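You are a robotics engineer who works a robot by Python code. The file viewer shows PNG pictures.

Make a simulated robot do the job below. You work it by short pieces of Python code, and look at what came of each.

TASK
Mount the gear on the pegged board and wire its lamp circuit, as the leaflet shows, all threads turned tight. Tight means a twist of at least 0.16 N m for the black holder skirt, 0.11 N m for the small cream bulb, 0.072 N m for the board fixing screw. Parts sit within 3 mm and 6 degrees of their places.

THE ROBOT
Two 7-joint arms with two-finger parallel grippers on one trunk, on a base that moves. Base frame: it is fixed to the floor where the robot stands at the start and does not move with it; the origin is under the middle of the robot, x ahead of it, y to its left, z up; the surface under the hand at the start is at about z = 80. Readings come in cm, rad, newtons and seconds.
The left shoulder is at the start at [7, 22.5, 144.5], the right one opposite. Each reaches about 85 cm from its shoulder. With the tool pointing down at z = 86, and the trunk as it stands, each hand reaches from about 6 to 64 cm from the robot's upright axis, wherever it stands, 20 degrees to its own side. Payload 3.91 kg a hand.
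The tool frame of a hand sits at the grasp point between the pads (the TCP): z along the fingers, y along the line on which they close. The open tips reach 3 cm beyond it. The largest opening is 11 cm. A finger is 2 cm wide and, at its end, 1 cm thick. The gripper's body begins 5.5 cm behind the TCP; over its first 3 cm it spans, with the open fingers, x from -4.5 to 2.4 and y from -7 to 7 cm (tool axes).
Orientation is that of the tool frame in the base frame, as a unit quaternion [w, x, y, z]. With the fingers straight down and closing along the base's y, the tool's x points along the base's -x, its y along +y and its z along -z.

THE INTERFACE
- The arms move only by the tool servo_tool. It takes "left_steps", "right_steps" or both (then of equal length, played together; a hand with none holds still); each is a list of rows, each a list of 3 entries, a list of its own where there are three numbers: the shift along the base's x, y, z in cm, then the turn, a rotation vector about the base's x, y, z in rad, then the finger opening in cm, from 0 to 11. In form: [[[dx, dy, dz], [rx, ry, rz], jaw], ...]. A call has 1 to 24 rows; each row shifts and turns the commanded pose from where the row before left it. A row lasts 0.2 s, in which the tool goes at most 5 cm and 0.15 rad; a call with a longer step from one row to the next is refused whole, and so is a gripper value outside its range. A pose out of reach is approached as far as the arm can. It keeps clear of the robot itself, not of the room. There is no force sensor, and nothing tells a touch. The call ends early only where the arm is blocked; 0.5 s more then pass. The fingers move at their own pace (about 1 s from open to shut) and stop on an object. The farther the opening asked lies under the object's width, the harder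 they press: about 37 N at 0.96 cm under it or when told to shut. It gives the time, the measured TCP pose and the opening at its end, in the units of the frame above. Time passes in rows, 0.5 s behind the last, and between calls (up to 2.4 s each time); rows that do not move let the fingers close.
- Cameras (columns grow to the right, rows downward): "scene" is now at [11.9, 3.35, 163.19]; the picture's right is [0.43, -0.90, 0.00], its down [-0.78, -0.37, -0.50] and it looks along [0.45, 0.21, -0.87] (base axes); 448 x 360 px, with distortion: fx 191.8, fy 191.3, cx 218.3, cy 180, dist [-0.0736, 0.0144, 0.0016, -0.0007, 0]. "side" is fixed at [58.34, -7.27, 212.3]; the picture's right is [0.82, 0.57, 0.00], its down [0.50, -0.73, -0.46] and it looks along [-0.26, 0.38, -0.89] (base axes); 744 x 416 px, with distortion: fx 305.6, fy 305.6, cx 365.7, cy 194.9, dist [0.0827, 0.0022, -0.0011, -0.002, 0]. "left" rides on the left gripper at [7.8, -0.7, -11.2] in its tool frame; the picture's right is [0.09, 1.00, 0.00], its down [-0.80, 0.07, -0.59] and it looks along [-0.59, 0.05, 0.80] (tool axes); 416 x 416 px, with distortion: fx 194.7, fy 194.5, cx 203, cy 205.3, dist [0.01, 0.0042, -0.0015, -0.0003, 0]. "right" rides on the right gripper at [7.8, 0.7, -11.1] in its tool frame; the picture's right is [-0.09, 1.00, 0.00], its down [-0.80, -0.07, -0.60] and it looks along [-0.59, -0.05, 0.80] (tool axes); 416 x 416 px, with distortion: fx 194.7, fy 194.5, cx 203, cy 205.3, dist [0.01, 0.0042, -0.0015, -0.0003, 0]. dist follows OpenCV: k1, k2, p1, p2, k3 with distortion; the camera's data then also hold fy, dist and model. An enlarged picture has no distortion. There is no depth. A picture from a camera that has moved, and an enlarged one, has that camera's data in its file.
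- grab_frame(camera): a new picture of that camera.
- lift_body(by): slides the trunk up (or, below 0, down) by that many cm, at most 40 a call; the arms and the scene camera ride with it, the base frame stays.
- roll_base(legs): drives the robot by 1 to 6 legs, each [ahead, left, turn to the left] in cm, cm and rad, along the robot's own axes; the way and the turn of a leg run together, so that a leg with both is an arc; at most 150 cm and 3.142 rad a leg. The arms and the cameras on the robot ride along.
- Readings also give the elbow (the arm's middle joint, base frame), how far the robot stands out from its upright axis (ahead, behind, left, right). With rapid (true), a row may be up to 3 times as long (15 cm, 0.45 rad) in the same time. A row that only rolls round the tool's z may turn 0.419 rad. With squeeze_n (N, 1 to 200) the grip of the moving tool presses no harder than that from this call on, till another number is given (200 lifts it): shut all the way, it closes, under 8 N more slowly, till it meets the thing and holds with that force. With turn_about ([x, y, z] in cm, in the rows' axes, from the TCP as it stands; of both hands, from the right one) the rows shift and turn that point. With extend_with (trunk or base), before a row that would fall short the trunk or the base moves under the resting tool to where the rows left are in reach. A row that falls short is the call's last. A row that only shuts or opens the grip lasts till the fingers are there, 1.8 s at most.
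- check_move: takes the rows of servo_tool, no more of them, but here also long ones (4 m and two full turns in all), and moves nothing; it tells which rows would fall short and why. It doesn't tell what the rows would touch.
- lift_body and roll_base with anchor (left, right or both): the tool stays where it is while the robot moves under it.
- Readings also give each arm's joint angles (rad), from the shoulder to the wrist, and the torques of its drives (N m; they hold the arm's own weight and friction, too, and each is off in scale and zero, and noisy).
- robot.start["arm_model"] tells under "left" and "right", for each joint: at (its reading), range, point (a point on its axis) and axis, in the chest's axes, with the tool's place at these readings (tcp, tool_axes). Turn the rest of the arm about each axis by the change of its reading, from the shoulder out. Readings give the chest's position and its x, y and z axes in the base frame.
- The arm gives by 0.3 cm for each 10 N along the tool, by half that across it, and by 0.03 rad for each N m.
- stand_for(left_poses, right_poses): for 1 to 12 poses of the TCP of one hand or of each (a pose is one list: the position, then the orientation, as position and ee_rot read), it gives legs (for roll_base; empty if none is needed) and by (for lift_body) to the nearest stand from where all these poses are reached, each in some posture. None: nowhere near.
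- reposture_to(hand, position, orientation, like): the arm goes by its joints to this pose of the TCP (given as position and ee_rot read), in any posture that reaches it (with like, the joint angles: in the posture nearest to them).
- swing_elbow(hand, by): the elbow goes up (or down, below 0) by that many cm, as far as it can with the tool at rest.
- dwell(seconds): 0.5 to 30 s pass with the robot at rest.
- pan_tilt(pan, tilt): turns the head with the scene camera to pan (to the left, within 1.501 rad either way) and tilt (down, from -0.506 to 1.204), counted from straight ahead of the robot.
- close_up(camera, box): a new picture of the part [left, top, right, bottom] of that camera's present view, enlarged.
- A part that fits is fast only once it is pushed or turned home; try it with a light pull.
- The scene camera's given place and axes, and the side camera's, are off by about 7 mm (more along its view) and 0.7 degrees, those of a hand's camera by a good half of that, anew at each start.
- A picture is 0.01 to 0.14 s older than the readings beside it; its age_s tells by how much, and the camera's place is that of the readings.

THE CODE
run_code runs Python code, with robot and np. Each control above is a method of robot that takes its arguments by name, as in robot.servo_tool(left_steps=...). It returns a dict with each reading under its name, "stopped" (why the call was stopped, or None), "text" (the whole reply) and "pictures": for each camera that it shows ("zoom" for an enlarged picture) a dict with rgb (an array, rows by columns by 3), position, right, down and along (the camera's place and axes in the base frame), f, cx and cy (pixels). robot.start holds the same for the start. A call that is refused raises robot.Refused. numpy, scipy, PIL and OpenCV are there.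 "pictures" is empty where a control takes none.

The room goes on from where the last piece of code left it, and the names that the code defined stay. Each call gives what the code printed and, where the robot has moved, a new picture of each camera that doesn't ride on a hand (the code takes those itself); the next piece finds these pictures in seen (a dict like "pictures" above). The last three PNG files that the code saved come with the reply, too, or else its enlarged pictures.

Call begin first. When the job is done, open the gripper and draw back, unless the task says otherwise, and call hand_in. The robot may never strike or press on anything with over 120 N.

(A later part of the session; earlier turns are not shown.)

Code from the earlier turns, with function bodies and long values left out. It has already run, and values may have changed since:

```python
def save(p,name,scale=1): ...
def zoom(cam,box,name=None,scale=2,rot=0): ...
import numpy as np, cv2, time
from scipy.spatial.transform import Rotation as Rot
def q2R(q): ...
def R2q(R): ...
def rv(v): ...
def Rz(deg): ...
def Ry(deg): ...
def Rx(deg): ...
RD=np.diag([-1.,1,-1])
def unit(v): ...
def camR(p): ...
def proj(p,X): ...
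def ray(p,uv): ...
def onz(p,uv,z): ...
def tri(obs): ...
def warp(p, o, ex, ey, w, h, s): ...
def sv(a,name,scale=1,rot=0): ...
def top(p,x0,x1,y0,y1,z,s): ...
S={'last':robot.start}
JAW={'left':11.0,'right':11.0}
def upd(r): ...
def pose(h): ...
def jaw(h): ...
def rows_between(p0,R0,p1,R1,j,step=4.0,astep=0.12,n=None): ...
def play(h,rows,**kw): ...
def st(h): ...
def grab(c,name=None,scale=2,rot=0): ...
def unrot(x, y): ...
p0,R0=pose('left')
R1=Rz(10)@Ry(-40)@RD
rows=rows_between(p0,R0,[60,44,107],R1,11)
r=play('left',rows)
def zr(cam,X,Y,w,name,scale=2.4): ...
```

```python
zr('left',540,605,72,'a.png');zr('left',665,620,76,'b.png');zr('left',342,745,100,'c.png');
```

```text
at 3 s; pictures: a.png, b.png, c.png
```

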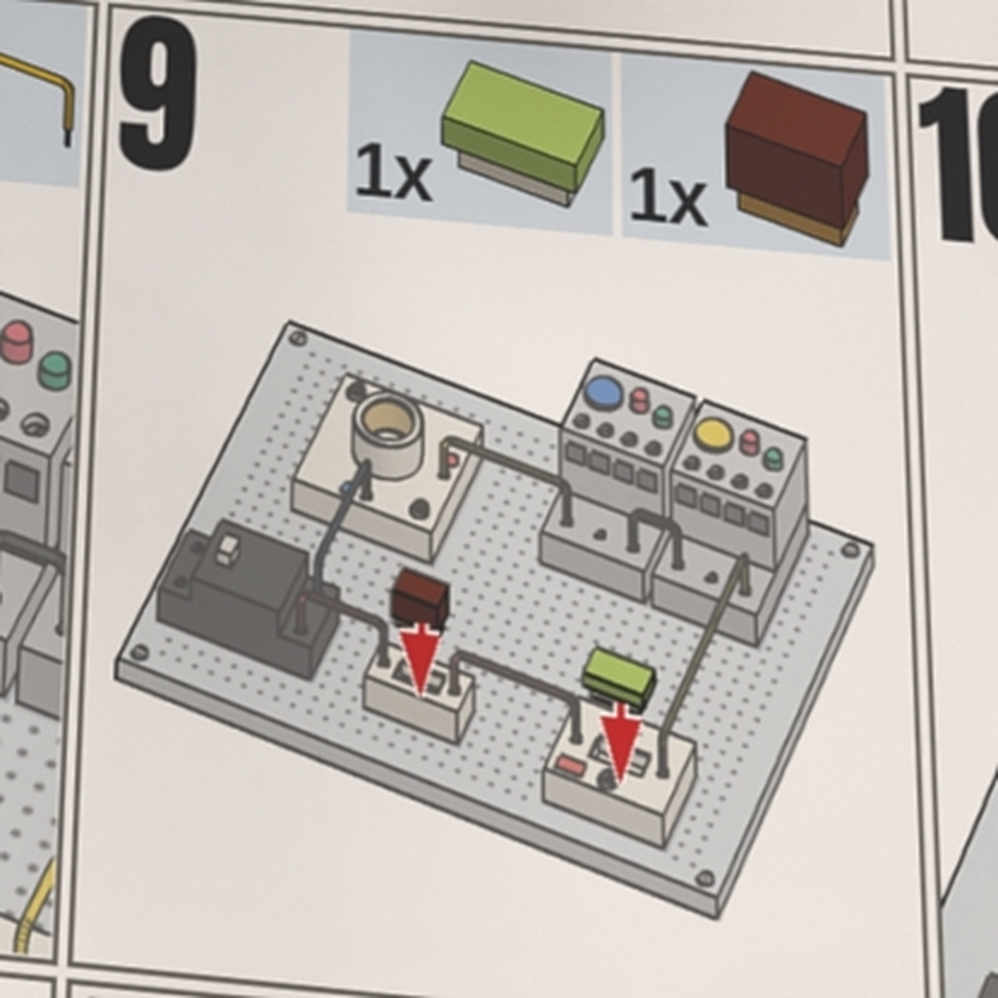

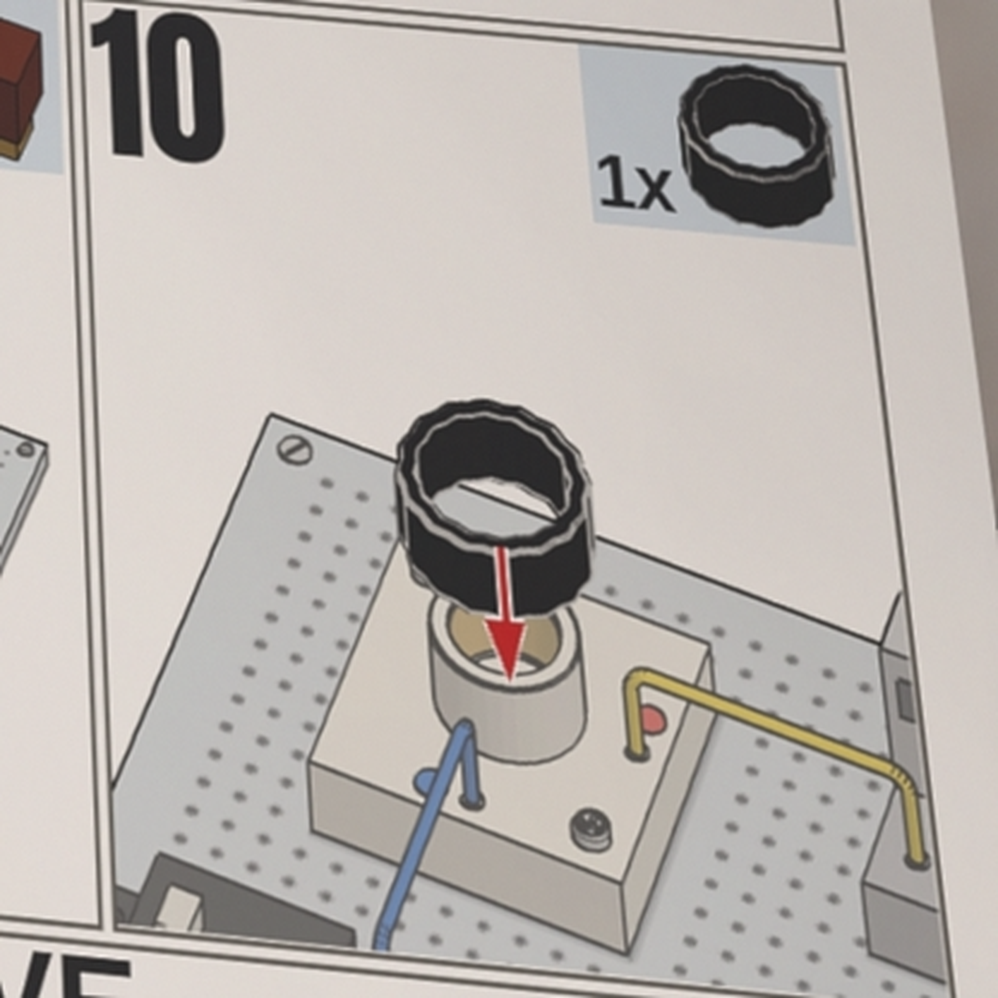

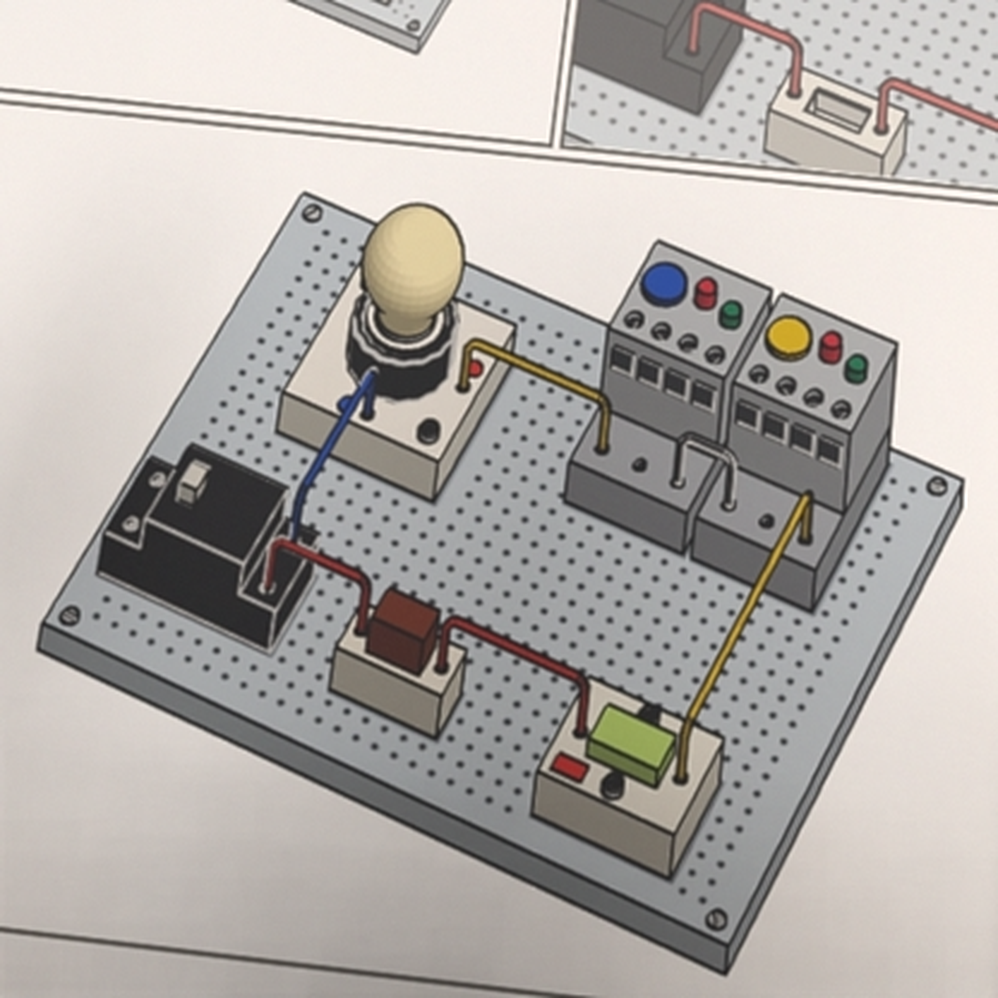

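```python
p0,R0=pose('left')
R1=Rz(10)@Ry(-30)@RD
rows=rows_between(p0,R0,[64,32,105],R1,11)
print(robot.check_move(left_steps=rows)['text'])
r=play('left',rows); st('left'); print(Rot.from_matrix(pose('left')[1]@R1.T).as_rotvec())
p=grab('left','a.png',2,180)
```

```text
left hand would fall short: row 2, 3, 4 (row 2: joint 1, 2 at its end (1 is at the shoulder); short by 3.2 cm and 0.035 rad; another posture of the arm reaches the last pose; with extend_with the robot looks for a place from which the rows are in reach)
left t 4.4 p [ 61.01  40.63 106.72] z [ 0.599  0.107 -0.794] x [-0.781 -0.141 -0.609] jaw 11.01 q [-1.147  2.55   0.089  1.543 -0.052 -0.22   2.697] elb [30.69, 39.05, 153.11]
[ 0.022 -0.129  0.003]
at 4 s; pictures: scene, side, a.png
```

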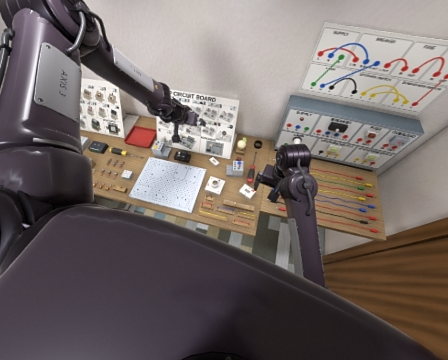

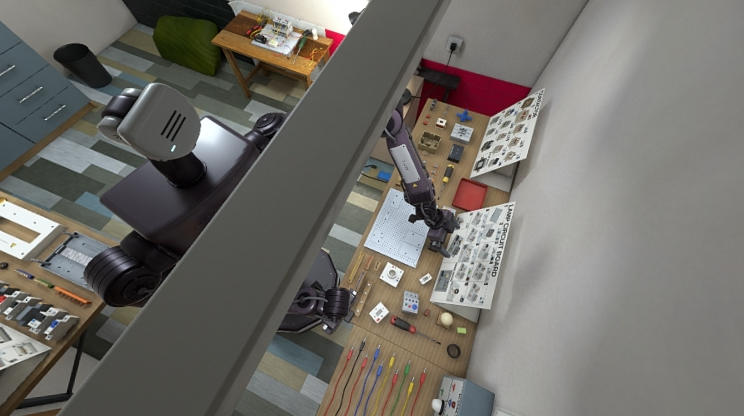

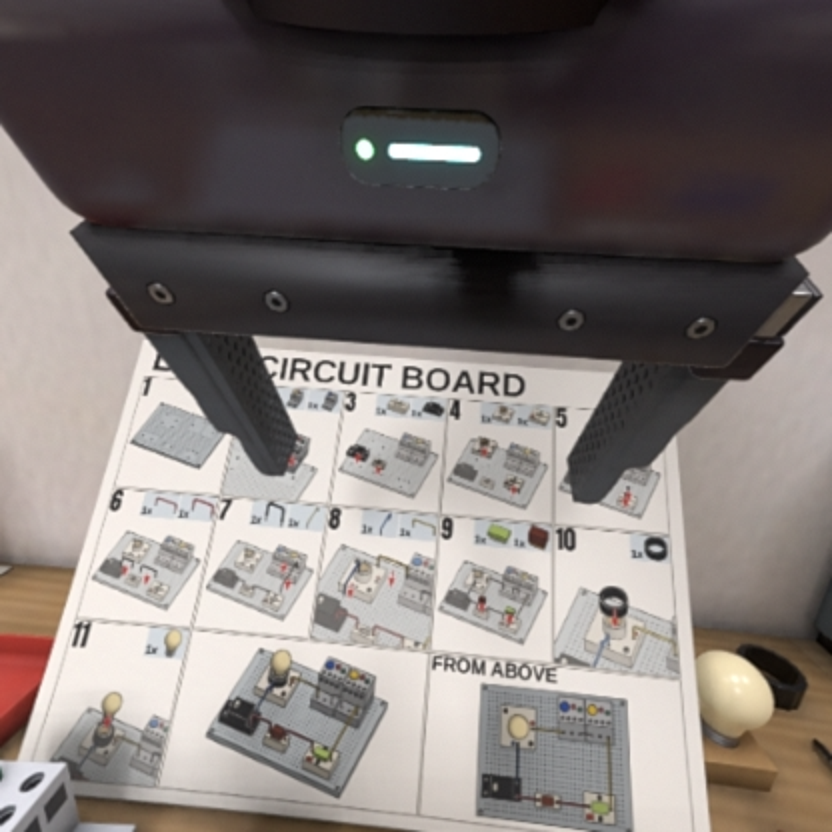

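```python
zr('left',553,755,84,'a.png');zr('left',115,710,90,'b.png')
play('left',[[[0,0,0],[0,0,0],0]]); st('left')
zr('left',610,465,69,'c.png');
```

```text
left t 6.6 p [ 60.92  40.82 106.75] z [ 0.596  0.101 -0.796] x [-0.784 -0.143 -0.605] jaw 0.02 q [-1.145  2.545  0.089  1.539 -0.051 -0.209  2.693] elb [30.51, 39.3, 153.06]
at 7 s; pictures: scene, side, a.png, b.png, c.png
```

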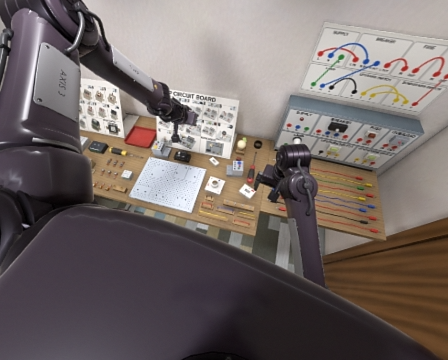

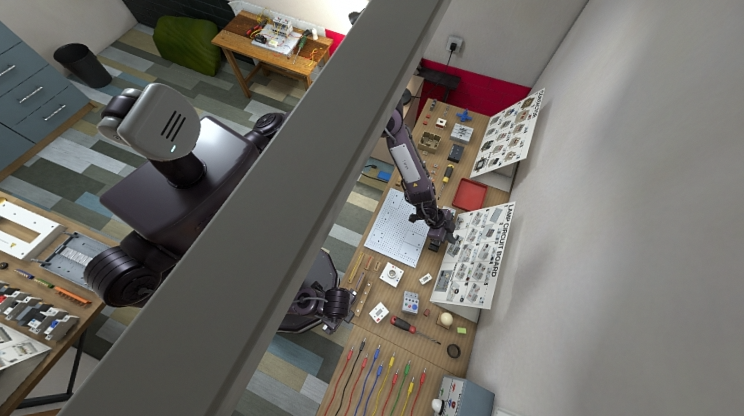

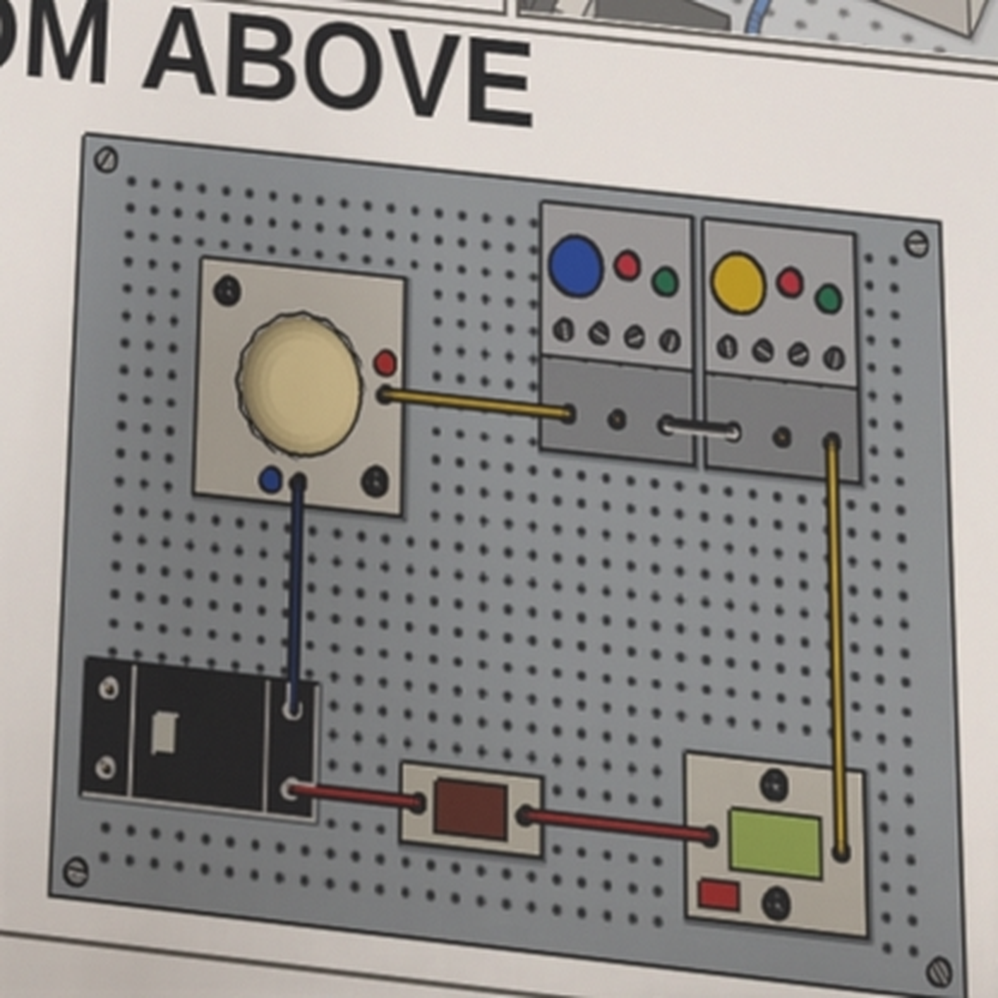

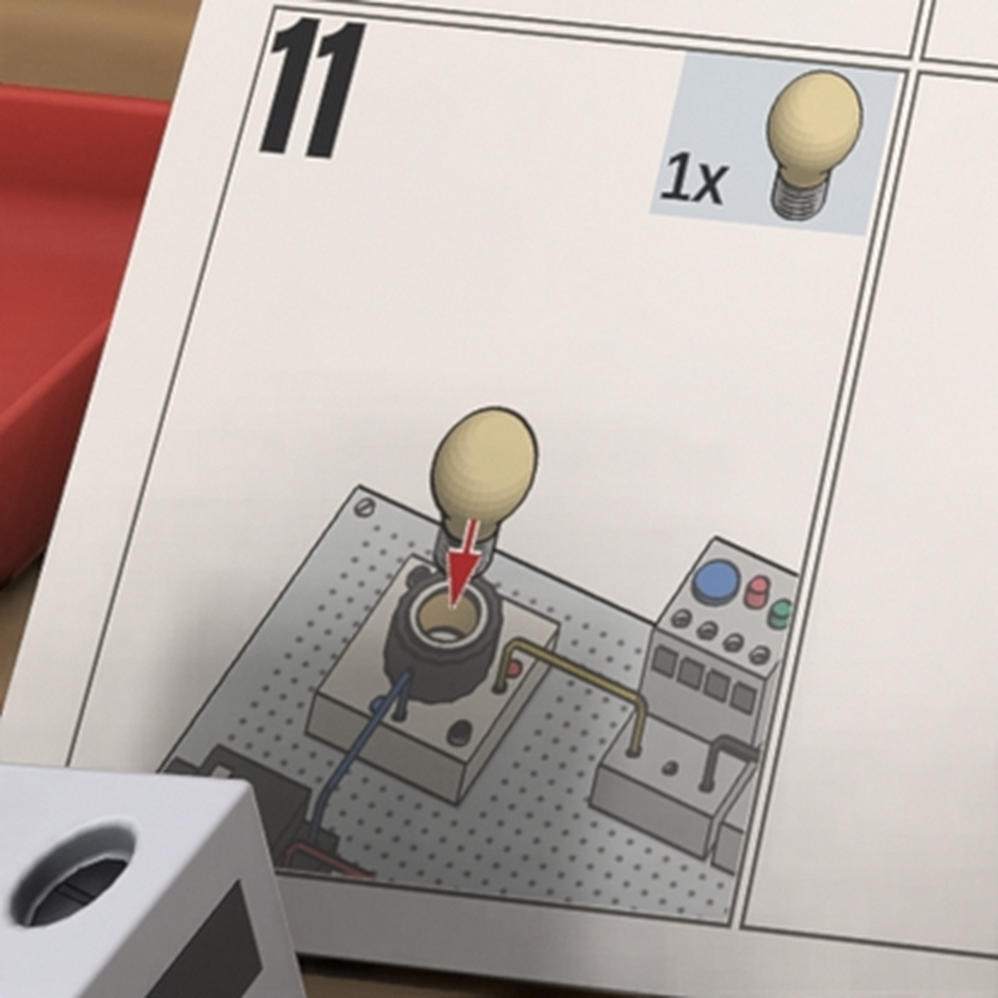

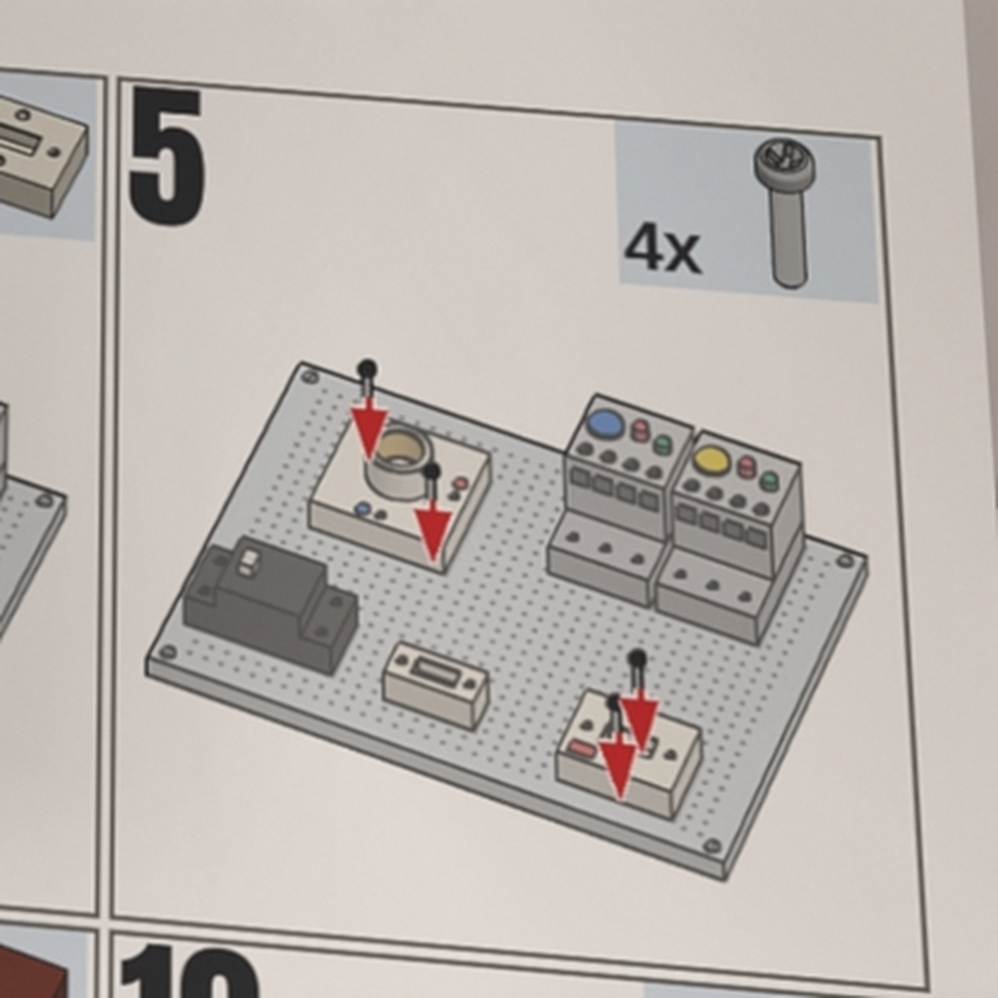

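```python
lib3 = r'''
AM=robot.start['arm_model']
class Arm:
    def __init__(s,h):
        m=AM[h]; s.h=h; s.q0=np.array(m['at']); s.lim=np.array(m['range']); s.P=np.array(m['point']); s.A=np.array([unit(a) for a in m['axis']])
        s.t=np.array(m['tcp']); s.R=np.array(m['tool_axes']).T
    def fk(s,q,full=False):
        R=np.eye(3); t=np.zeros(3); Ps=[];As=[]
        for i in range(7):
            Ps.append(R@s.P[i]+t); As.append(R@s.A[i])
            a=s.A[i]; th=q[i]-s.q0[i]; K=np.array([[0,-a[2],a[1]],[a[2],0,-a[0]],[-a[1],a[0],0]])
            Ri=np.eye(3)+np.sin(th)*K+(1-np.cos(th))*K@K
            t=t+R@(s.P[i]-Ri@s.P[i]); R=R@Ri
        p=R@s.t+t; Rt=R@s.R
        if full: return p,Rt,np.array(Ps),np.array(As)
        return p,Rt
    def ik(s,p,R,q,iters=60,center=0.0,qref=None):
        q=np.array(q,float); mid=s.lim.mean(1) if qref is None else np.array(qref); rng=(s.lim[:,1]-s.lim[:,0])
        for it in range(iters):
            pc,Rc,Ps,As=s.fk(q,True)
            e=np.r_[(p-pc)/30,Rot.from_matrix(R@Rc.T).as_rotvec()]
            J=np.r_[np.cross(As,pc-Ps).T/30,As.T]
            Jp=J.T@np.linalg.inv(J@J.T+1e-3*np.eye(6))
            dq=Jp@e
            if center and it<iters-8:
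                g=(mid-q)/rng*2
                if qref is None: g=g**3*2
                dq+=center*(np.eye(7)-np.linalg.pinv(J)@J)@g
            elif np.linalg.norm(e)<1e-4: break
            n=np.abs(dq).max()
            if n>0.4: dq*=0.4/n
            q=np.clip(q+dq,s.lim[:,0]+0.01,s.lim[:,1]-0.01)
        pc,Rc=s.fk(q)
        err=np.linalg.norm(p-pc)+30*np.linalg.norm(Rot.from_matrix(R@Rc.T).as_rotvec())
        return q,err
    def margin(s,q): return np.minimum(q-s.lim[:,0],s.lim[:,1]-q)
ARM={h:Arm(h) for h in ['left','right']}
def chest():
    r=S['last']; return np.array(r['chest position']),np.array(r['chest axes']).T
def qs(h): return np.array(S['last'][h+'_joint angles'])
def fkw(h,q,ch=None):
    c,Rc=ch or chest(); p,R,Ps,As=ARM[h].fk(q,True); return Rc@p+c,Rc@R,Ps@Rc.T+c
def ikw(h,p,R,q,ch=None,**k):
    c,Rc=ch or chest(); return ARM[h].ik(Rc.T@(np.array(p,float)-c),Rc.T@R,q,**k)
def postures(h,p,R,ch=None,n=25,seed=0):
    g=np.random.default_rng(seed); A=ARM[h]; out=[]
    for i in range(n):
        q,e=ikw(h,p,R,g.uniform(A.lim[:,0],A.lim[:,1]),ch,center=0.5)
        if e<0.2 and not any(np.abs(q-o).max()<0.3 for o in out): out.append(q)
    out.sort(key=lambda q:-A.margin(q)[:6].min())
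    return out
'''
open('/workdir/lib3.py','w').write(lib3)
exec(lib3)
for h in ['left','right']:
    print(fkw(h,qs(h))[0],pose(h)[0])
TH=10.6
def B(u,v,z=0): return Rz(TH)@np.array([u,v,z],float)
t0=time.time()
for zc in [144,132]:
  ch=(B(6,33,zc),Rz(TH))
  print('chest z',zc)
  for h,pts in [('right',[(41,48,86),(57,47,86),(57,26,86),(41,26,86),(42,0,86),(66,8,86)]),('left',[(41,48,86),(57,47,86),(57,26,86),(41,26,86),(66,50,86)])]:
    for pt in pts:
        o=postures(h,B(*pt),Rz(TH)@RD,ch,n=12)
        for q in o[:3]: print(h,pt,q,'m',round(ARM[h].margin(q)[:6].min(),2),'elb',Rz(-TH)@fkw(h,q,ch)[2][3])
        if not o: print(h,pt,'none')
print(time.time()-t0)
```

```text
[ 60.669  40.625 107.058] [ 60.92  40.82 106.75]
[ 44.071  -1.618 107.213] [ 44.27  -1.38 107.06]
chest z 144
right (41, 48, 86) [ 0.306 -0.277 -0.925  0.874 -0.289 -1.268  1.227] m 0.12 elb [ 22.346  20.022 117.313]
right (57, 47, 86) none
right (57, 26, 86) [ 0.477 -0.007 -0.464  0.816 -0.582 -1.199  0.97 ] m 0.39 elb [ 27.999  11.389 118.232]
right (41, 26, 86) [-0.087  0.124 -0.502  1.507 -0.328 -1.363  0.833] m 0.53 elb [ 11.788   7.516 114.065]
right (42, 0, 86) [-0.176  0.136  0.297  1.5   -0.736 -1.305  0.444] m 0.54 elb [  9.321   5.631 114.463]
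right (42, 0, 86) [ 0.244  0.903 -0.806  1.448 -1.001 -0.584  1.633] m 0.46 elb [ 18.714 -12.391 125.177]
right (66, 8, 86) [ 0.871  0.035  0.019  0.122 -0.01  -0.995 -0.031] m 0.09 elb [ 36.819   9.183 126.284]
left (41, 48, 86) [-0.143  0.212 -0.277  1.559 -0.68  -1.307  0.971] m 0.61 elb [ 10.343  61.065 114.672]
left (41, 48, 86) [-0.224  0.107 -0.238  1.601 -0.24  -1.354  0.491] m 0.51 elb [  7.893  58.01  114.511]
left (57, 47, 86) [ 0.406  0.094 -0.326  0.918 -0.651 -1.215  0.887] m 0.5 elb [ 26.197  57.468 117.387]
left (57, 47, 86) [ 0.318 -0.001 -0.209  0.996 -0.254 -1.302  0.444] m 0.4 elb [ 23.869  54.84  116.233]
left (57, 26, 86) none
left (41, 26, 86) [ 0.153 -0.061 -0.81   1.203 -0.325 -1.341  1.127] m 0.34 elb [ 18.549  52.015 114.799]
left (66, 50, 86) none
chest z 132
right (41, 48, 86) [ 0.194 -0.25  -0.927  1.332  0.121 -1.651  0.829] m 0.15 elb [ 19.33   19.248 104.13 ]
right (57, 47, 86) none
right (57, 26, 86) [ 0.298 -0.1   -0.374  1.333  0.221 -1.652  0.165] m 0.3 elb [ 23.163  14.006 104.123]
right (41, 26, 86) [-0.103  0.152 -0.64   1.873  0.428 -1.716  0.229] m 0.29 elb [ 11.177   6.922 102.147]
right (42, 0, 86) [ 0.659  1.194 -1.162  1.826 -1.192 -0.401  2.057] m 0.27 elb [ 21.017 -16.97  122.385]
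right (66, 8, 86) [ 0.564  0.     0.008  0.983  0.271 -1.549 -0.278] m 0.4 elb [ 30.339  10.244 107.761]
left (41, 48, 86) [-0.225  0.171 -0.411  1.959  0.521 -1.704 -0.079] m 0.3 elb [  7.8    59.599 102.719]
left (57, 47, 86) [ 0.25  -0.036 -0.253  1.412  0.317 -1.67  -0.062] m 0.34 elb [ 21.923  53.712 103.557]
left (57, 26, 86) [ 0.498 -0.271 -0.467  0.986 -0.367 -1.548  0.902] m 0.13 elb [ 27.877  46.367 107.784]
left (41, 26, 86) [ 0.088 -0.057 -0.87   1.596  0.269 -1.701  0.604] m 0.31 elb [ 16.548  52.061 102.454]
left (41, 26, 86) [ 1.557 -0.185 -2.256  1.521 -0.886  0.02  -2.992] m 0.22 elb [ 41.738  48.198 130.485]
left (66, 50, 86) [ 0.565 -0.04  -0.067  0.976 -0.158 -1.546  0.235] m 0.36 elb [ 30.365  53.936 107.899]
left (66, 50, 86) [ 0.565 -0.072 -0.099  0.973  0.2   -1.544 -0.077] m 0.33 elb [ 30.317  52.908 107.941]
14.387491464614868
at 7 s; pictures: none, as the robot has not moved
```

```python
p0,R0=pose('left')
R1=Rz(TH)@RD
rows=rows_between(p0,R0,[38,38,112],R1,11)
print(robot.check_move(left_steps=rows)['text'])
r=play('left',rows); st('left')
o=postures('left',[38,34,110],R1,n=12)
for q in o: print(q,ARM['left'].margin(q))
```

```text
every row is in reach
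left t 8.3 p [ 37.92  37.8  112.03] z [ 0.002  0.004 -1.   ] x [-0.984 -0.179 -0.002] jaw 10.94 q [-0.585  2.238  0.002  2.073 -0.731  0.178  2.546] elb [18.8, 46.17, 158.71]
[-0.831  2.118  0.319  2.056 -0.895  0.068  2.577] [0.321 0.448 2.247 0.458 0.571 1.939 0.425]
[ 1.155  1.321 -1.386  1.989 -1.41  -0.18   2.399] [1.812 1.244 1.179 0.524 0.056 1.827 0.602]
at 8 s; pictures: scene, side
```

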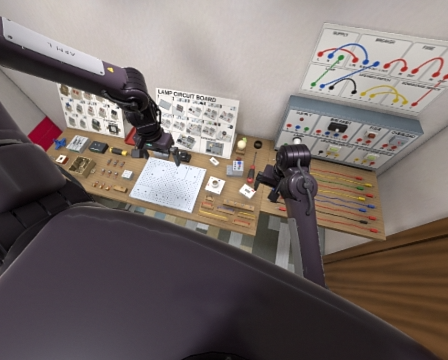

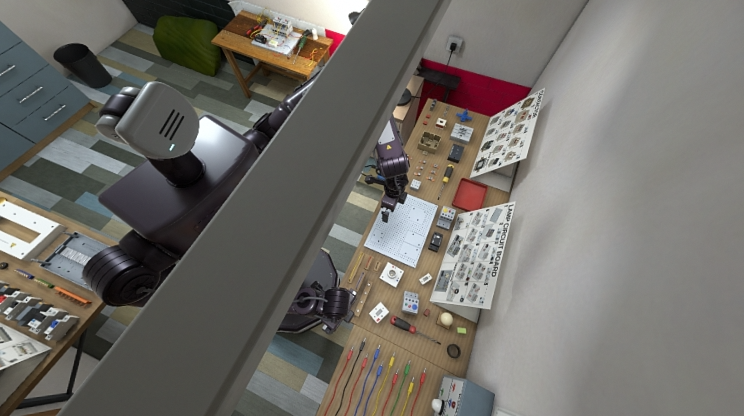

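```python
for P in ([44,28,104],[42,28,102]):
    q,e=ikw('left',P,R1,[0,0.2,-0.3,1.7,0,-1.8,0.3],center=0.3); print(q,e,ARM['left'].margin(q))
P=[44,28,104]
q,e=ikw('left',P,R1,[0,0.2,-0.3,1.7,0,-1.8,0.3],center=0.3)
# path if plain joint interpolation
qa=qs('left')
for t in np.linspace(0,1,7):
    p,R,Ps=fkw('left',qa+(q-qa)*t); print(p,R[:,2],Ps[3])
```

```text
[ 0.019  0.129 -0.017  1.83   0.445 -1.876 -0.228] 9.788981466682323e-09 [1.171 0.531 2.549 0.683 1.021 0.131 2.774]
[-0.057  0.116 -0.013  1.853  0.48  -1.823 -0.263] 1.850283788105165e-08 [1.095 0.518 2.553 0.66  0.986 0.185 2.739]
[ 37.58   37.697 112.202] [ 0.008  0.007 -1.   ] [ 18.85   46.01  159.018]
[ 46.952  37.859 113.332] [ 0.48  -0.064 -0.875] [ 13.042  50.964 151.952]
[ 53.044  41.432 116.43 ] [ 0.769  0.095 -0.632] [  8.391  52.427 142.889]
[ 54.049  46.346 117.17 ] [ 0.777  0.382 -0.501] [  5.7    50.222 133.191]
[ 51.109  47.886 113.326] [ 0.558  0.565 -0.608] [  5.252  44.617 124.397]
[ 47.063  41.895 107.098] [ 0.261  0.441 -0.859] [  6.775  36.299 117.952]
[ 44.  28. 104.] [ 0. -0. -1.] [  9.518  26.285 114.929]
at 8 s; pictures: none, as the robot has not moved
```

```python
r=upd(robot.reposture_to(hand='left',position=P,orientation=R2q(R1),like=q.tolist())); print(r['text'])
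p=grab('left','a.png',2,180)
```

```text
Traceback (most recent call last):
  File "code14", line 2, in <module>
    r=upd(robot.reposture_to(hand='left',position=P,orientation=R2q(R1),like=q.tolist())); print(r['text'])
          ~~~~~~~~~~~~~~~~~~^^^^^^^^^^^^^^^^^^^^^^^^^^^^^^^^^^^^^^^^^^^^^^^^^^^^^^^^^^^^
Refused: it found no way there; nothing moved
at 8 s; pictures: scene, side
```

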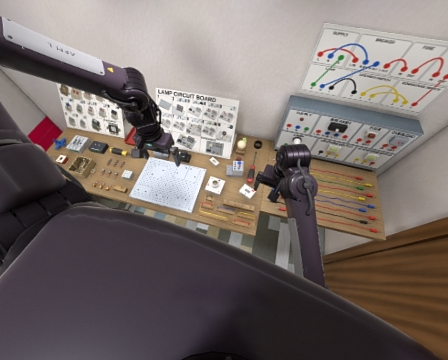

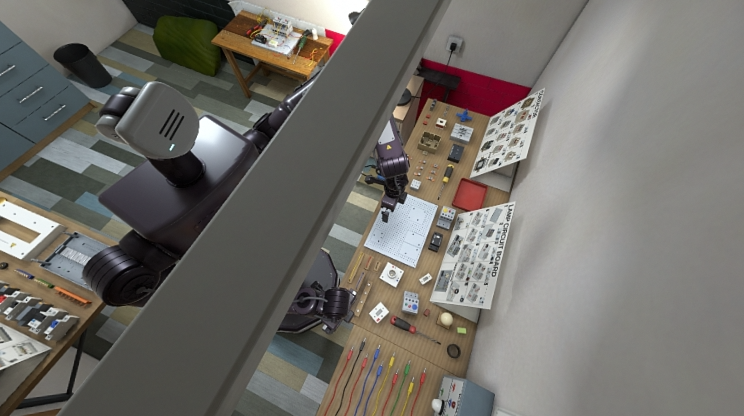

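```python
def repost(h,q):
    p,R,_=fkw(h,q)
    r=upd(robot.reposture_to(hand=h,position=p.tolist(),orientation=R2q(R),like=np.array(q).tolist()))
    if r['stopped']: print('STOPPED',r['stopped'])
    return r
qa=qs('left')
repost('left',qa+(q-qa)*0.5); st('left')
r=repost('left',q); st('left'); print(r['text'])
p=grab('left','a.png',2,180)
```

```text
left t 10.9 p [ 54.06  46.31 117.19] z [ 0.775  0.386 -0.501] x [-0.559  0.047 -0.828] jaw 10.94 q [-0.311  1.201  0.007  1.974 -0.133 -0.862  1.173] elb [5.67, 50.2, 133.66]
Traceback (most recent call last):
  File "code15", line 9, in <module>
    r=repost('left',q); st('left'); print(r['text'])
  File "code15", line 4, in repost
    r=upd(robot.reposture_to(hand=h,position=p.tolist(),orientation=R2q(R),like=np.array(q).tolist()))
          ~~~~~~~~~~~~~~~~~~^^^^^^^^^^^^^^^^^^^^^^^^^^^^^^^^^^^^^^^^^^^^^^^^^^^^^^^^^^^^^^^^^^^^^^^^^
Refused: it found no way there; nothing moved
at 11 s; pictures: scene, side
```

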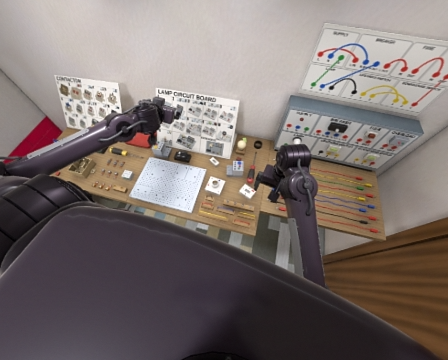

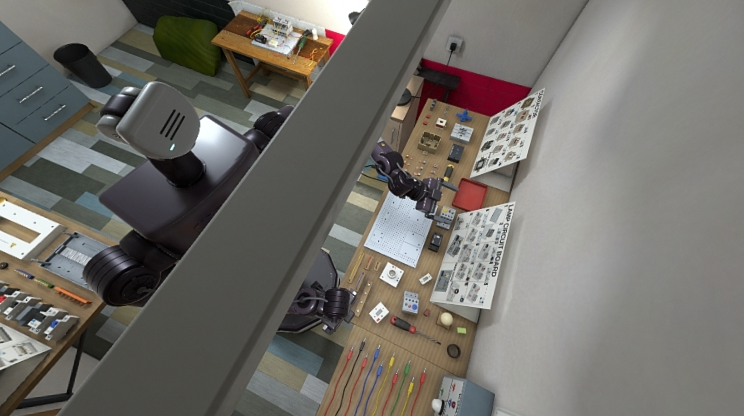

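```python
p0,R0=pose('left')
rows=rows_between(p0,R0,[44,36,100],Rz(TH)@RD,11)
t=robot.check_move(left_steps=rows); print(t)
```

```text
{'stopped': None, 'text': 'every row is in reach', 'every row is in reach': '', 'pictures': {}}
at 11 s; pictures: scene, side
```

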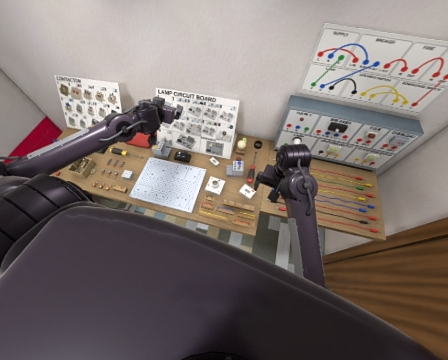

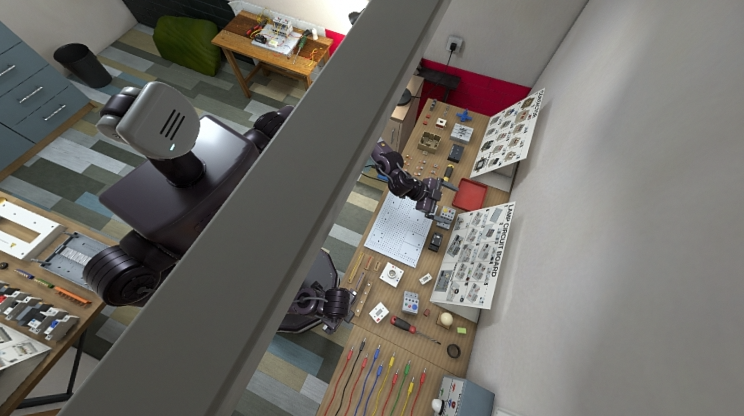

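```python
r=play('left',rows); st('left')
for d in ([0,0,0],[0,0,0],[0.1,0,0],[0.1,0,0],[0,0.1,0],[0,0.1,0],[0,0,0.1],[-0.2,-0.2,-0.1],[0,0,0]):
    r=play('left',[[d,[0,0,0],11]]); p,R=pose('left'); print(d,r['t'],p,r['left_ee_rot'],r['chest position'])
p=grab('left','a.png',2,180)
print(p['position'],p['along'])
```

```text
left t 13.1 p [43.97 36.05 99.97] z [-0.004 -0.004 -1.   ] x [-0.983 -0.185  0.004] jaw 10.94 q [ 0.489  0.958 -0.642  1.515 -1.47  -0.525  2.011] elb [16.83, 46.28, 129.31]
[0, 0, 0] 13.4 [43.93 36.   99.97] [-0.001, -0.093, 0.996, -0.002] [0.46, 0.34, 144.48]
[0, 0, 0] 13.7 [43.97 35.9  99.97] [-0.001, -0.093, 0.996, -0.002] [0.51, 0.33, 144.48]
[0.1, 0, 0] 14.3 [ 44.16  36.01 100.14] [-0.001, -0.093, 0.996, -0.002] [0.5, 0.33, 144.5]
[0.1, 0, 0] 14.8 [44.14 35.96 99.99] [-0.001, -0.093, 0.996, -0.002] [0.49, 0.33, 144.51]
[0, 0.1, 0] 15.2 [ 44.09  36.07 100.05] [-0.001, -0.093, 0.996, -0.002] [0.49, 0.33, 144.52]
[0, 0.1, 0] 15.6 [44.22 36.11 99.96] [-0.001, -0.093, 0.996, -0.002] [0.52, 0.28, 144.32]
[0, 0, 0.1] 16.1 [ 44.12  36.18 100.05] [-0.001, -0.094, 0.996, -0.001] [0.51, 0.35, 144.55]
[-0.2, -0.2, -0.1] 16.6 [43.91 35.91 99.98] [-0.002, -0.094, 0.996, -0.002] [0.55, 0.23, 144.27]
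[0, 0, 0] 16.9 [ 43.92  35.94 100.  ] [-0.002, -0.094, 0.996, -0.002] [0.52, 0.24, 144.28]
[ 36.24  34.   111.28] [ 0.572  0.157 -0.805]
at 17 s; pictures: scene, side, a.png
```

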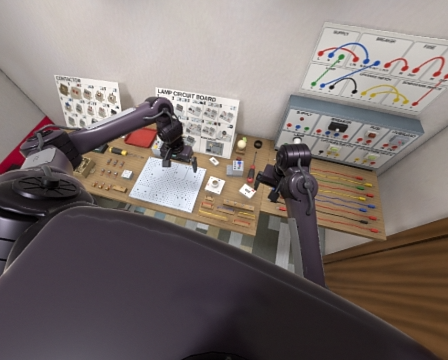

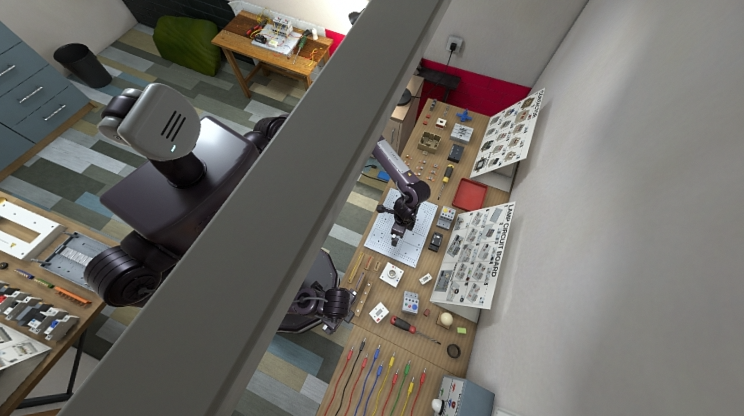

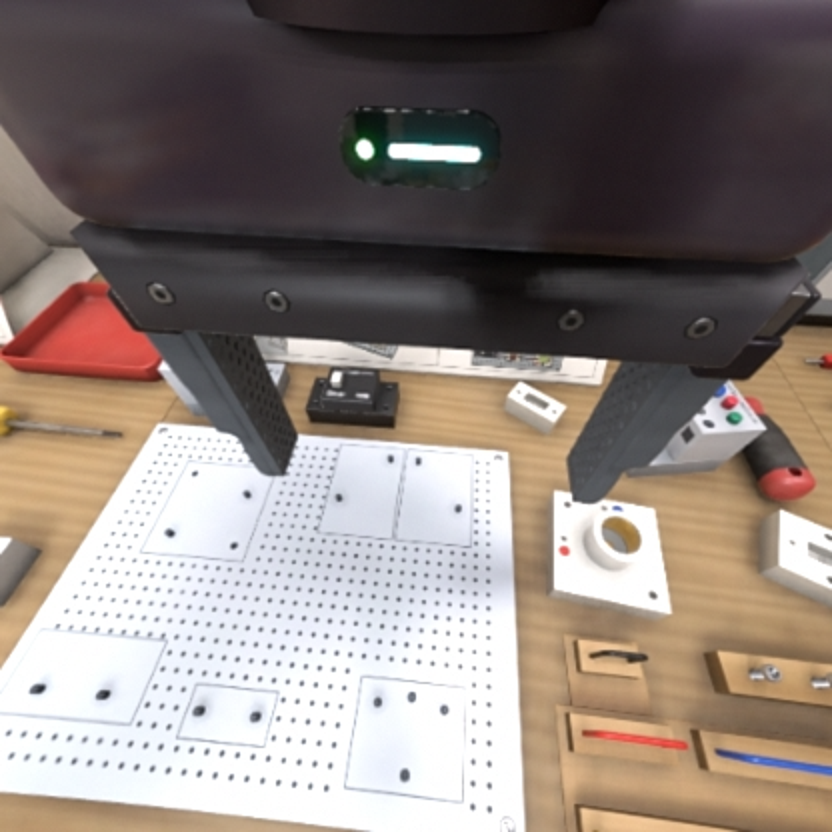

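```python
lib4 = r'''
CMD={}
def sync(h): CMD[h]=pose(h)
def quiet_check(h,rows):
    t=robot.check_move(**{h+'_steps':rows})['text']; return t
def go(h,p=None,R=None,j=None,step=4.0,astep=0.12,n=None,check=False,wait=0,**kw):
    p0,R0=CMD[h]
    p=p0 if p is None else np.array(p,float); R=R0 if R is None else R; j=JAW[h] if j is None else j
    rows=rows_between(p0,R0,p,R,j,step,astep,n)
    if check:
        t=quiet_check(h,rows_between(p0,R0,p,R,j,n=min(len(rows),24)))
        if 'every row' not in t: raise RuntimeError(t)
    rows+= [[[0,0,0],[0,0,0],float(j)]]*wait
    r=play(h,rows,**kw)
    pm,Rm=pose(h); e=pm-p; er=Rot.from_matrix(Rm@R.T).as_rotvec()
    if r['stopped'] or 'short' in r['text'] or 'blocked' in r['text']:
        print('TEXT',[l for l in r['text'].split('\n') if 'short' in l or 'block' in l or 'stop' in l],e,er); sync(h)
        raise RuntimeError('move did not finish')
    CMD[h]=(p,R)
    if np.linalg.norm(e)>0.35 or np.linalg.norm(er)>0.02: print('off',h,e,er)
    return r
'''
open('/workdir/lib4.py','w').write(lib4)
exec(lib4)
JAW['left']=11
sync('left');sync('right')
go('right',[24,-30,95],Rz(35)@Ry(-25)@RD,check=True); st('right')
p=grab('right','a.png',2,180)
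```

```text
Traceback (most recent call last):
  File "code18", line 28, in <module>
    go('right',[24,-30,95],Rz(35)@Ry(-25)@RD,check=True); st('right')
    ~~^^^^^^^^^^^^^^^^^^^^^^^^^^^^^^^^^^^^^^^^^^^^^^^^^^
RuntimeError: right hand would fall short: row 6 (row 6: the arm would meet the robot's body; short by 0.9 cm and 0.017 rad; another posture of the arm reaches the last pose; with extend_with the robot looks for a place from which the rows are in reach)
at 17 s; pictures: scene, side
```

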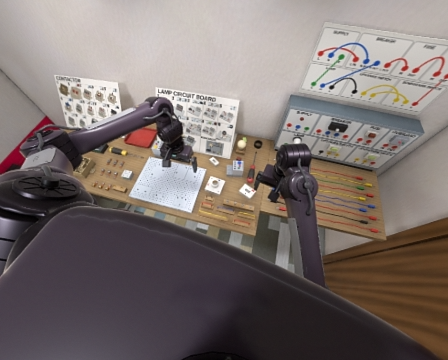

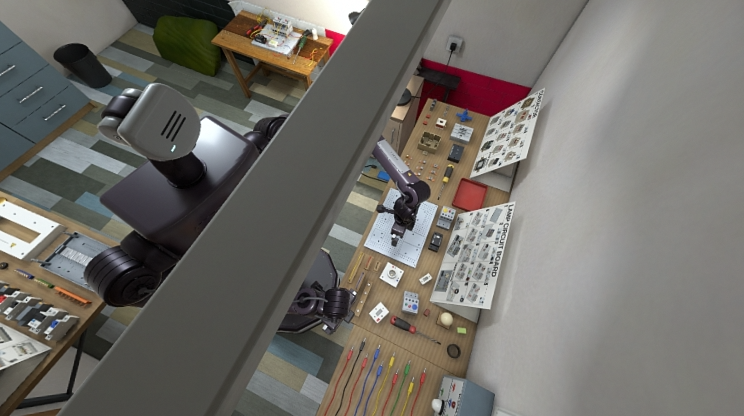

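```python
go('right',[38,-34,100],RD,check=True); st('right')
go('right',[28,-34,90],Rz(55)@Ry(-25)@RD,check=True); st('right')
p=grab('right','a.png',2,180)
```

```text
Traceback (most recent call last):
  File "code19", line 2, in <module>
    go('right',[38,-34,100],RD,check=True); st('right')
    ~~^^^^^^^^^^^^^^^^^^^^^^^^^^^^^^^^^^^^
RuntimeError: right hand would fall short: row 2, 3, 4, 5, 6, 7, 8, 9 (row 2: the arm would meet the robot's body; short by 1.8 cm and 0.0 rad; another posture of the arm reaches the last pose; with extend_with the robot looks for a place from which the rows are in reach)
at 17 s; pictures: scene, side
```

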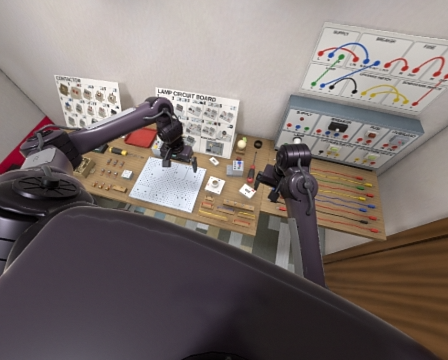

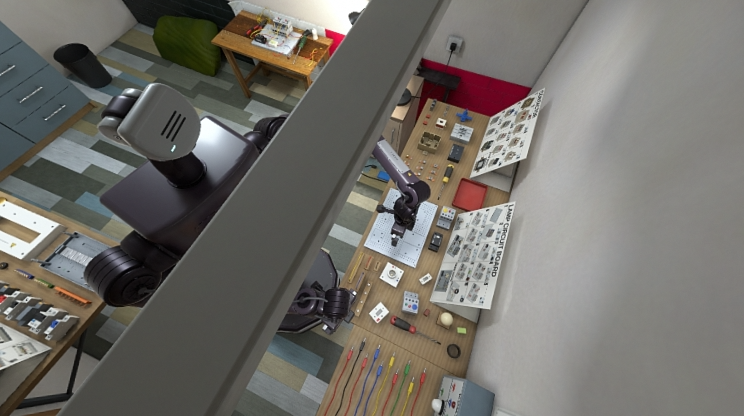

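```python
r=upd(robot.swing_elbow(hand='right',by=8)); print(r['stopped']); st('right')
go('right',[38,-30,100],RD,check=True); st('right')
go('right',[28,-34,90],Rz(55)@Ry(-25)@RD,check=True); st('right')
p=grab('right','a.png',2,180)
```

```text
None
right t 17.4 p [ 44.3   -1.46 106.91] z [-0.002 -0.002 -1.   ] x [-1.     0.     0.002] jaw 10.97 q [ 0.175 -0.105 -0.497  1.726 -0.023 -1.929  0.527] elb [13.98, -18.22, 115.38]
Traceback (most recent call last):
  File "code20", line 3, in <module>
    go('right',[38,-30,100],RD,check=True); st('right')
    ~~^^^^^^^^^^^^^^^^^^^^^^^^^^^^^^^^^^^^
RuntimeError: right hand would fall short: row 2, 3, 4, 5, 6, 7, 8 (row 2: the arm would meet the robot's body; short by 1.9 cm and 0.0 rad; another posture of the arm reaches the last pose; with extend_with the robot looks for a place from which the rows are in reach)
at 17 s; pictures: scene, side
```

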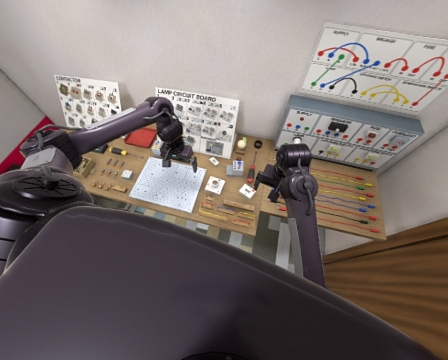

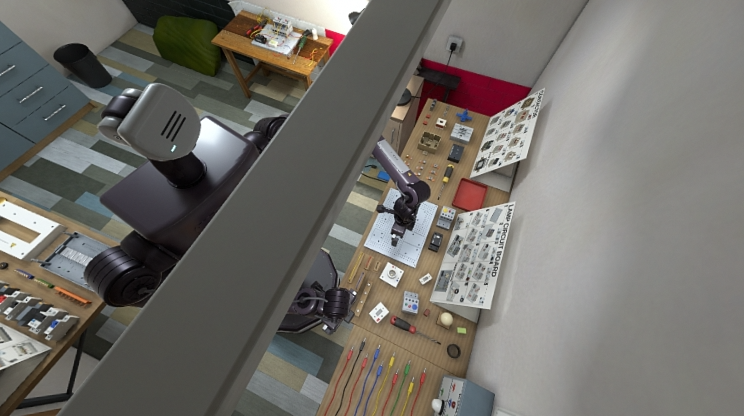

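```python
print(r['text'])
go('right',[44,-2,96],RD,check=True); st('right')
go('right',[36,-30,94],RD,check=True); st('right')
go('right',[28,-34,90],Rz(55)@Ry(-25)@RD,check=True); st('right')
p=grab('right','a.png',2,180)
```

```text
t: 17.4
left_position: [43.93, 35.93, 100.0]
left_ee_rot: [-0.002, -0.094, 0.996, -0.002]
left_grip_width: 10.94
left_joint angles: [0.62, 1.031, -0.862, 1.539, -1.386, -0.424, 2.058]
left_joint torques: [10.56, 6.62, 8.11, 2.19, -0.11, -0.03, 0.0]
left_elbow: [17.7, 47.49, 131.72]
right_position: [44.3, -1.46, 106.91]
right_ee_rot: [-0.001, 0.0, 1.0, -0.001]
right_grip_width: 10.97
right_joint angles: [0.175, -0.105, -0.497, 1.726, -0.023, -1.929, 0.527]
right_joint torques: [10.66, -6.64, -0.59, 6.76, -0.05, -0.14, 0.0]
right_elbow: [13.98, -18.22, 115.38]
right hand out of reach, approached as far as the arm can: row 1
trunk travel left (down, up): [-94.0, 0.0]
robot x, y, heading: [0.04, 0.03, 0.001]
stands out: [49.8, 26.5, 55.1, 28.3]
chest position: [0.53, 0.24, 144.28]
chest axes: [[1.0, 0.0, -0.0034], [0.0, 1.0, -0.0018], [0.0034, 0.0018, 1.0]]
head pan, tilt: [0.445, 1.047]
right t 19.1 p [43.84 -2.08 95.98] z [ 0.     0.002 -1.   ] x [-1.  0.  0.] jaw 10.97 q [ 0.108 -0.059 -0.501  1.513 -0.017 -1.632  0.522] elb [11.92, -19.64, 114.85]
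off right [-0.15 -0.34  0.14] [0.002 0.    0.002]
right t 21.2 p [ 35.85 -30.34  94.14] z [-0.     0.002 -1.   ] x [-1.    -0.002 -0.   ] jaw 10.97 q [-0.26  -0.096  0.323  1.855 -0.243 -1.576 -0.094] elb [1.2, -19.98, 115.0]
right t 25.2 p [ 27.83 -33.98  90.01] z [ 0.236  0.35  -0.907] x [-0.52  -0.743 -0.422] jaw 10.97 q [-0.504  0.302  0.52   1.667 -1.271 -0.607 -0.14 ] elb [-5.29, -32.42, 119.03]
at 25 s; pictures: scene, side, a.png
```

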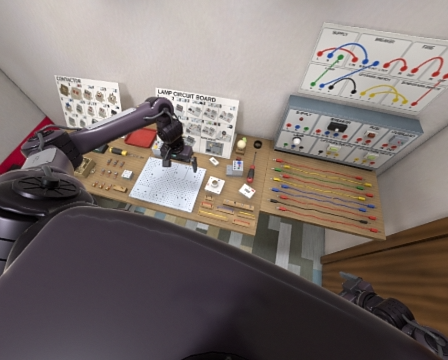

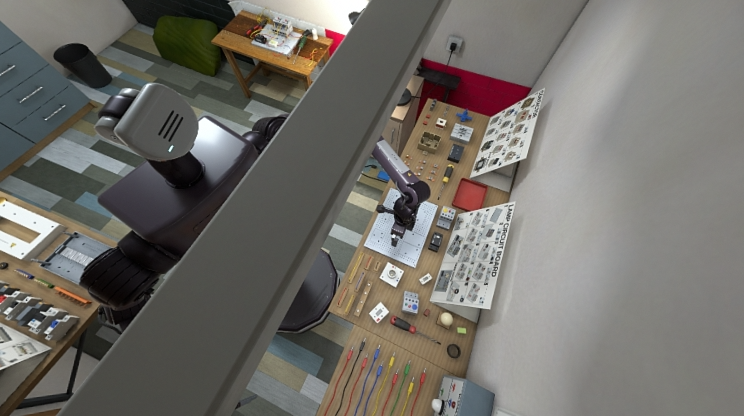

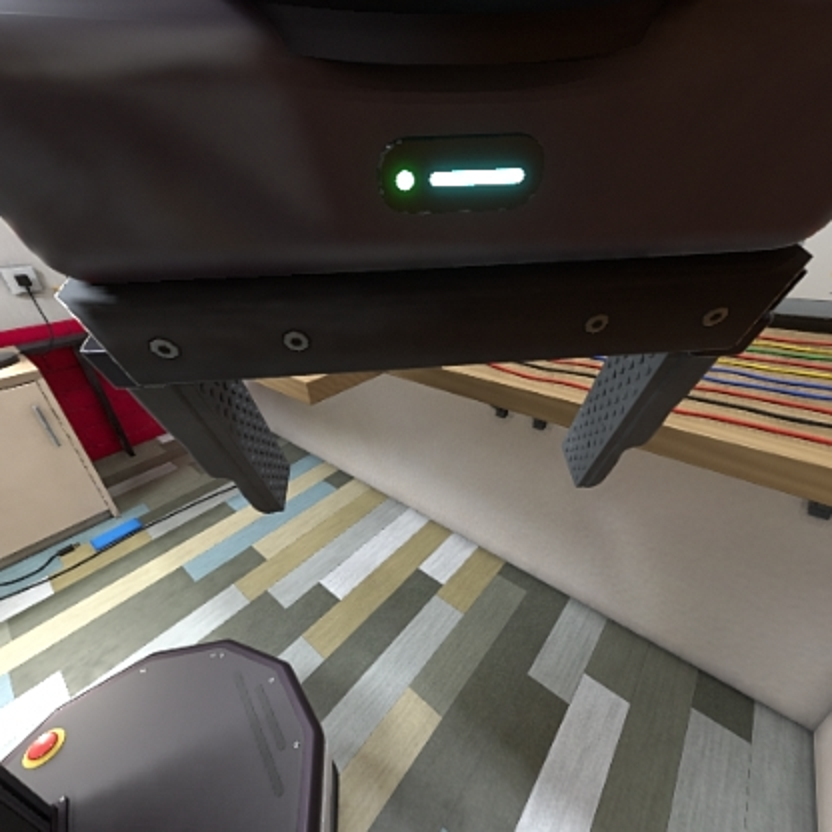

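```python
go('right',[30,-30,90],Rz(125)@Ry(-25)@RD,check=True); st('right')
p=grab('right','a.png',2,180)
```

```text
right t 27.7 p [ 29.94 -30.13  90.25] z [-0.246  0.344 -0.906] x [ 0.52  -0.742 -0.423] jaw 10.97 q [ 0.14   0.949 -0.625  1.47  -1.311 -0.201 -0.524] elb [11.43, -46.36, 126.59]
at 28 s; pictures: scene, side, a.png
```

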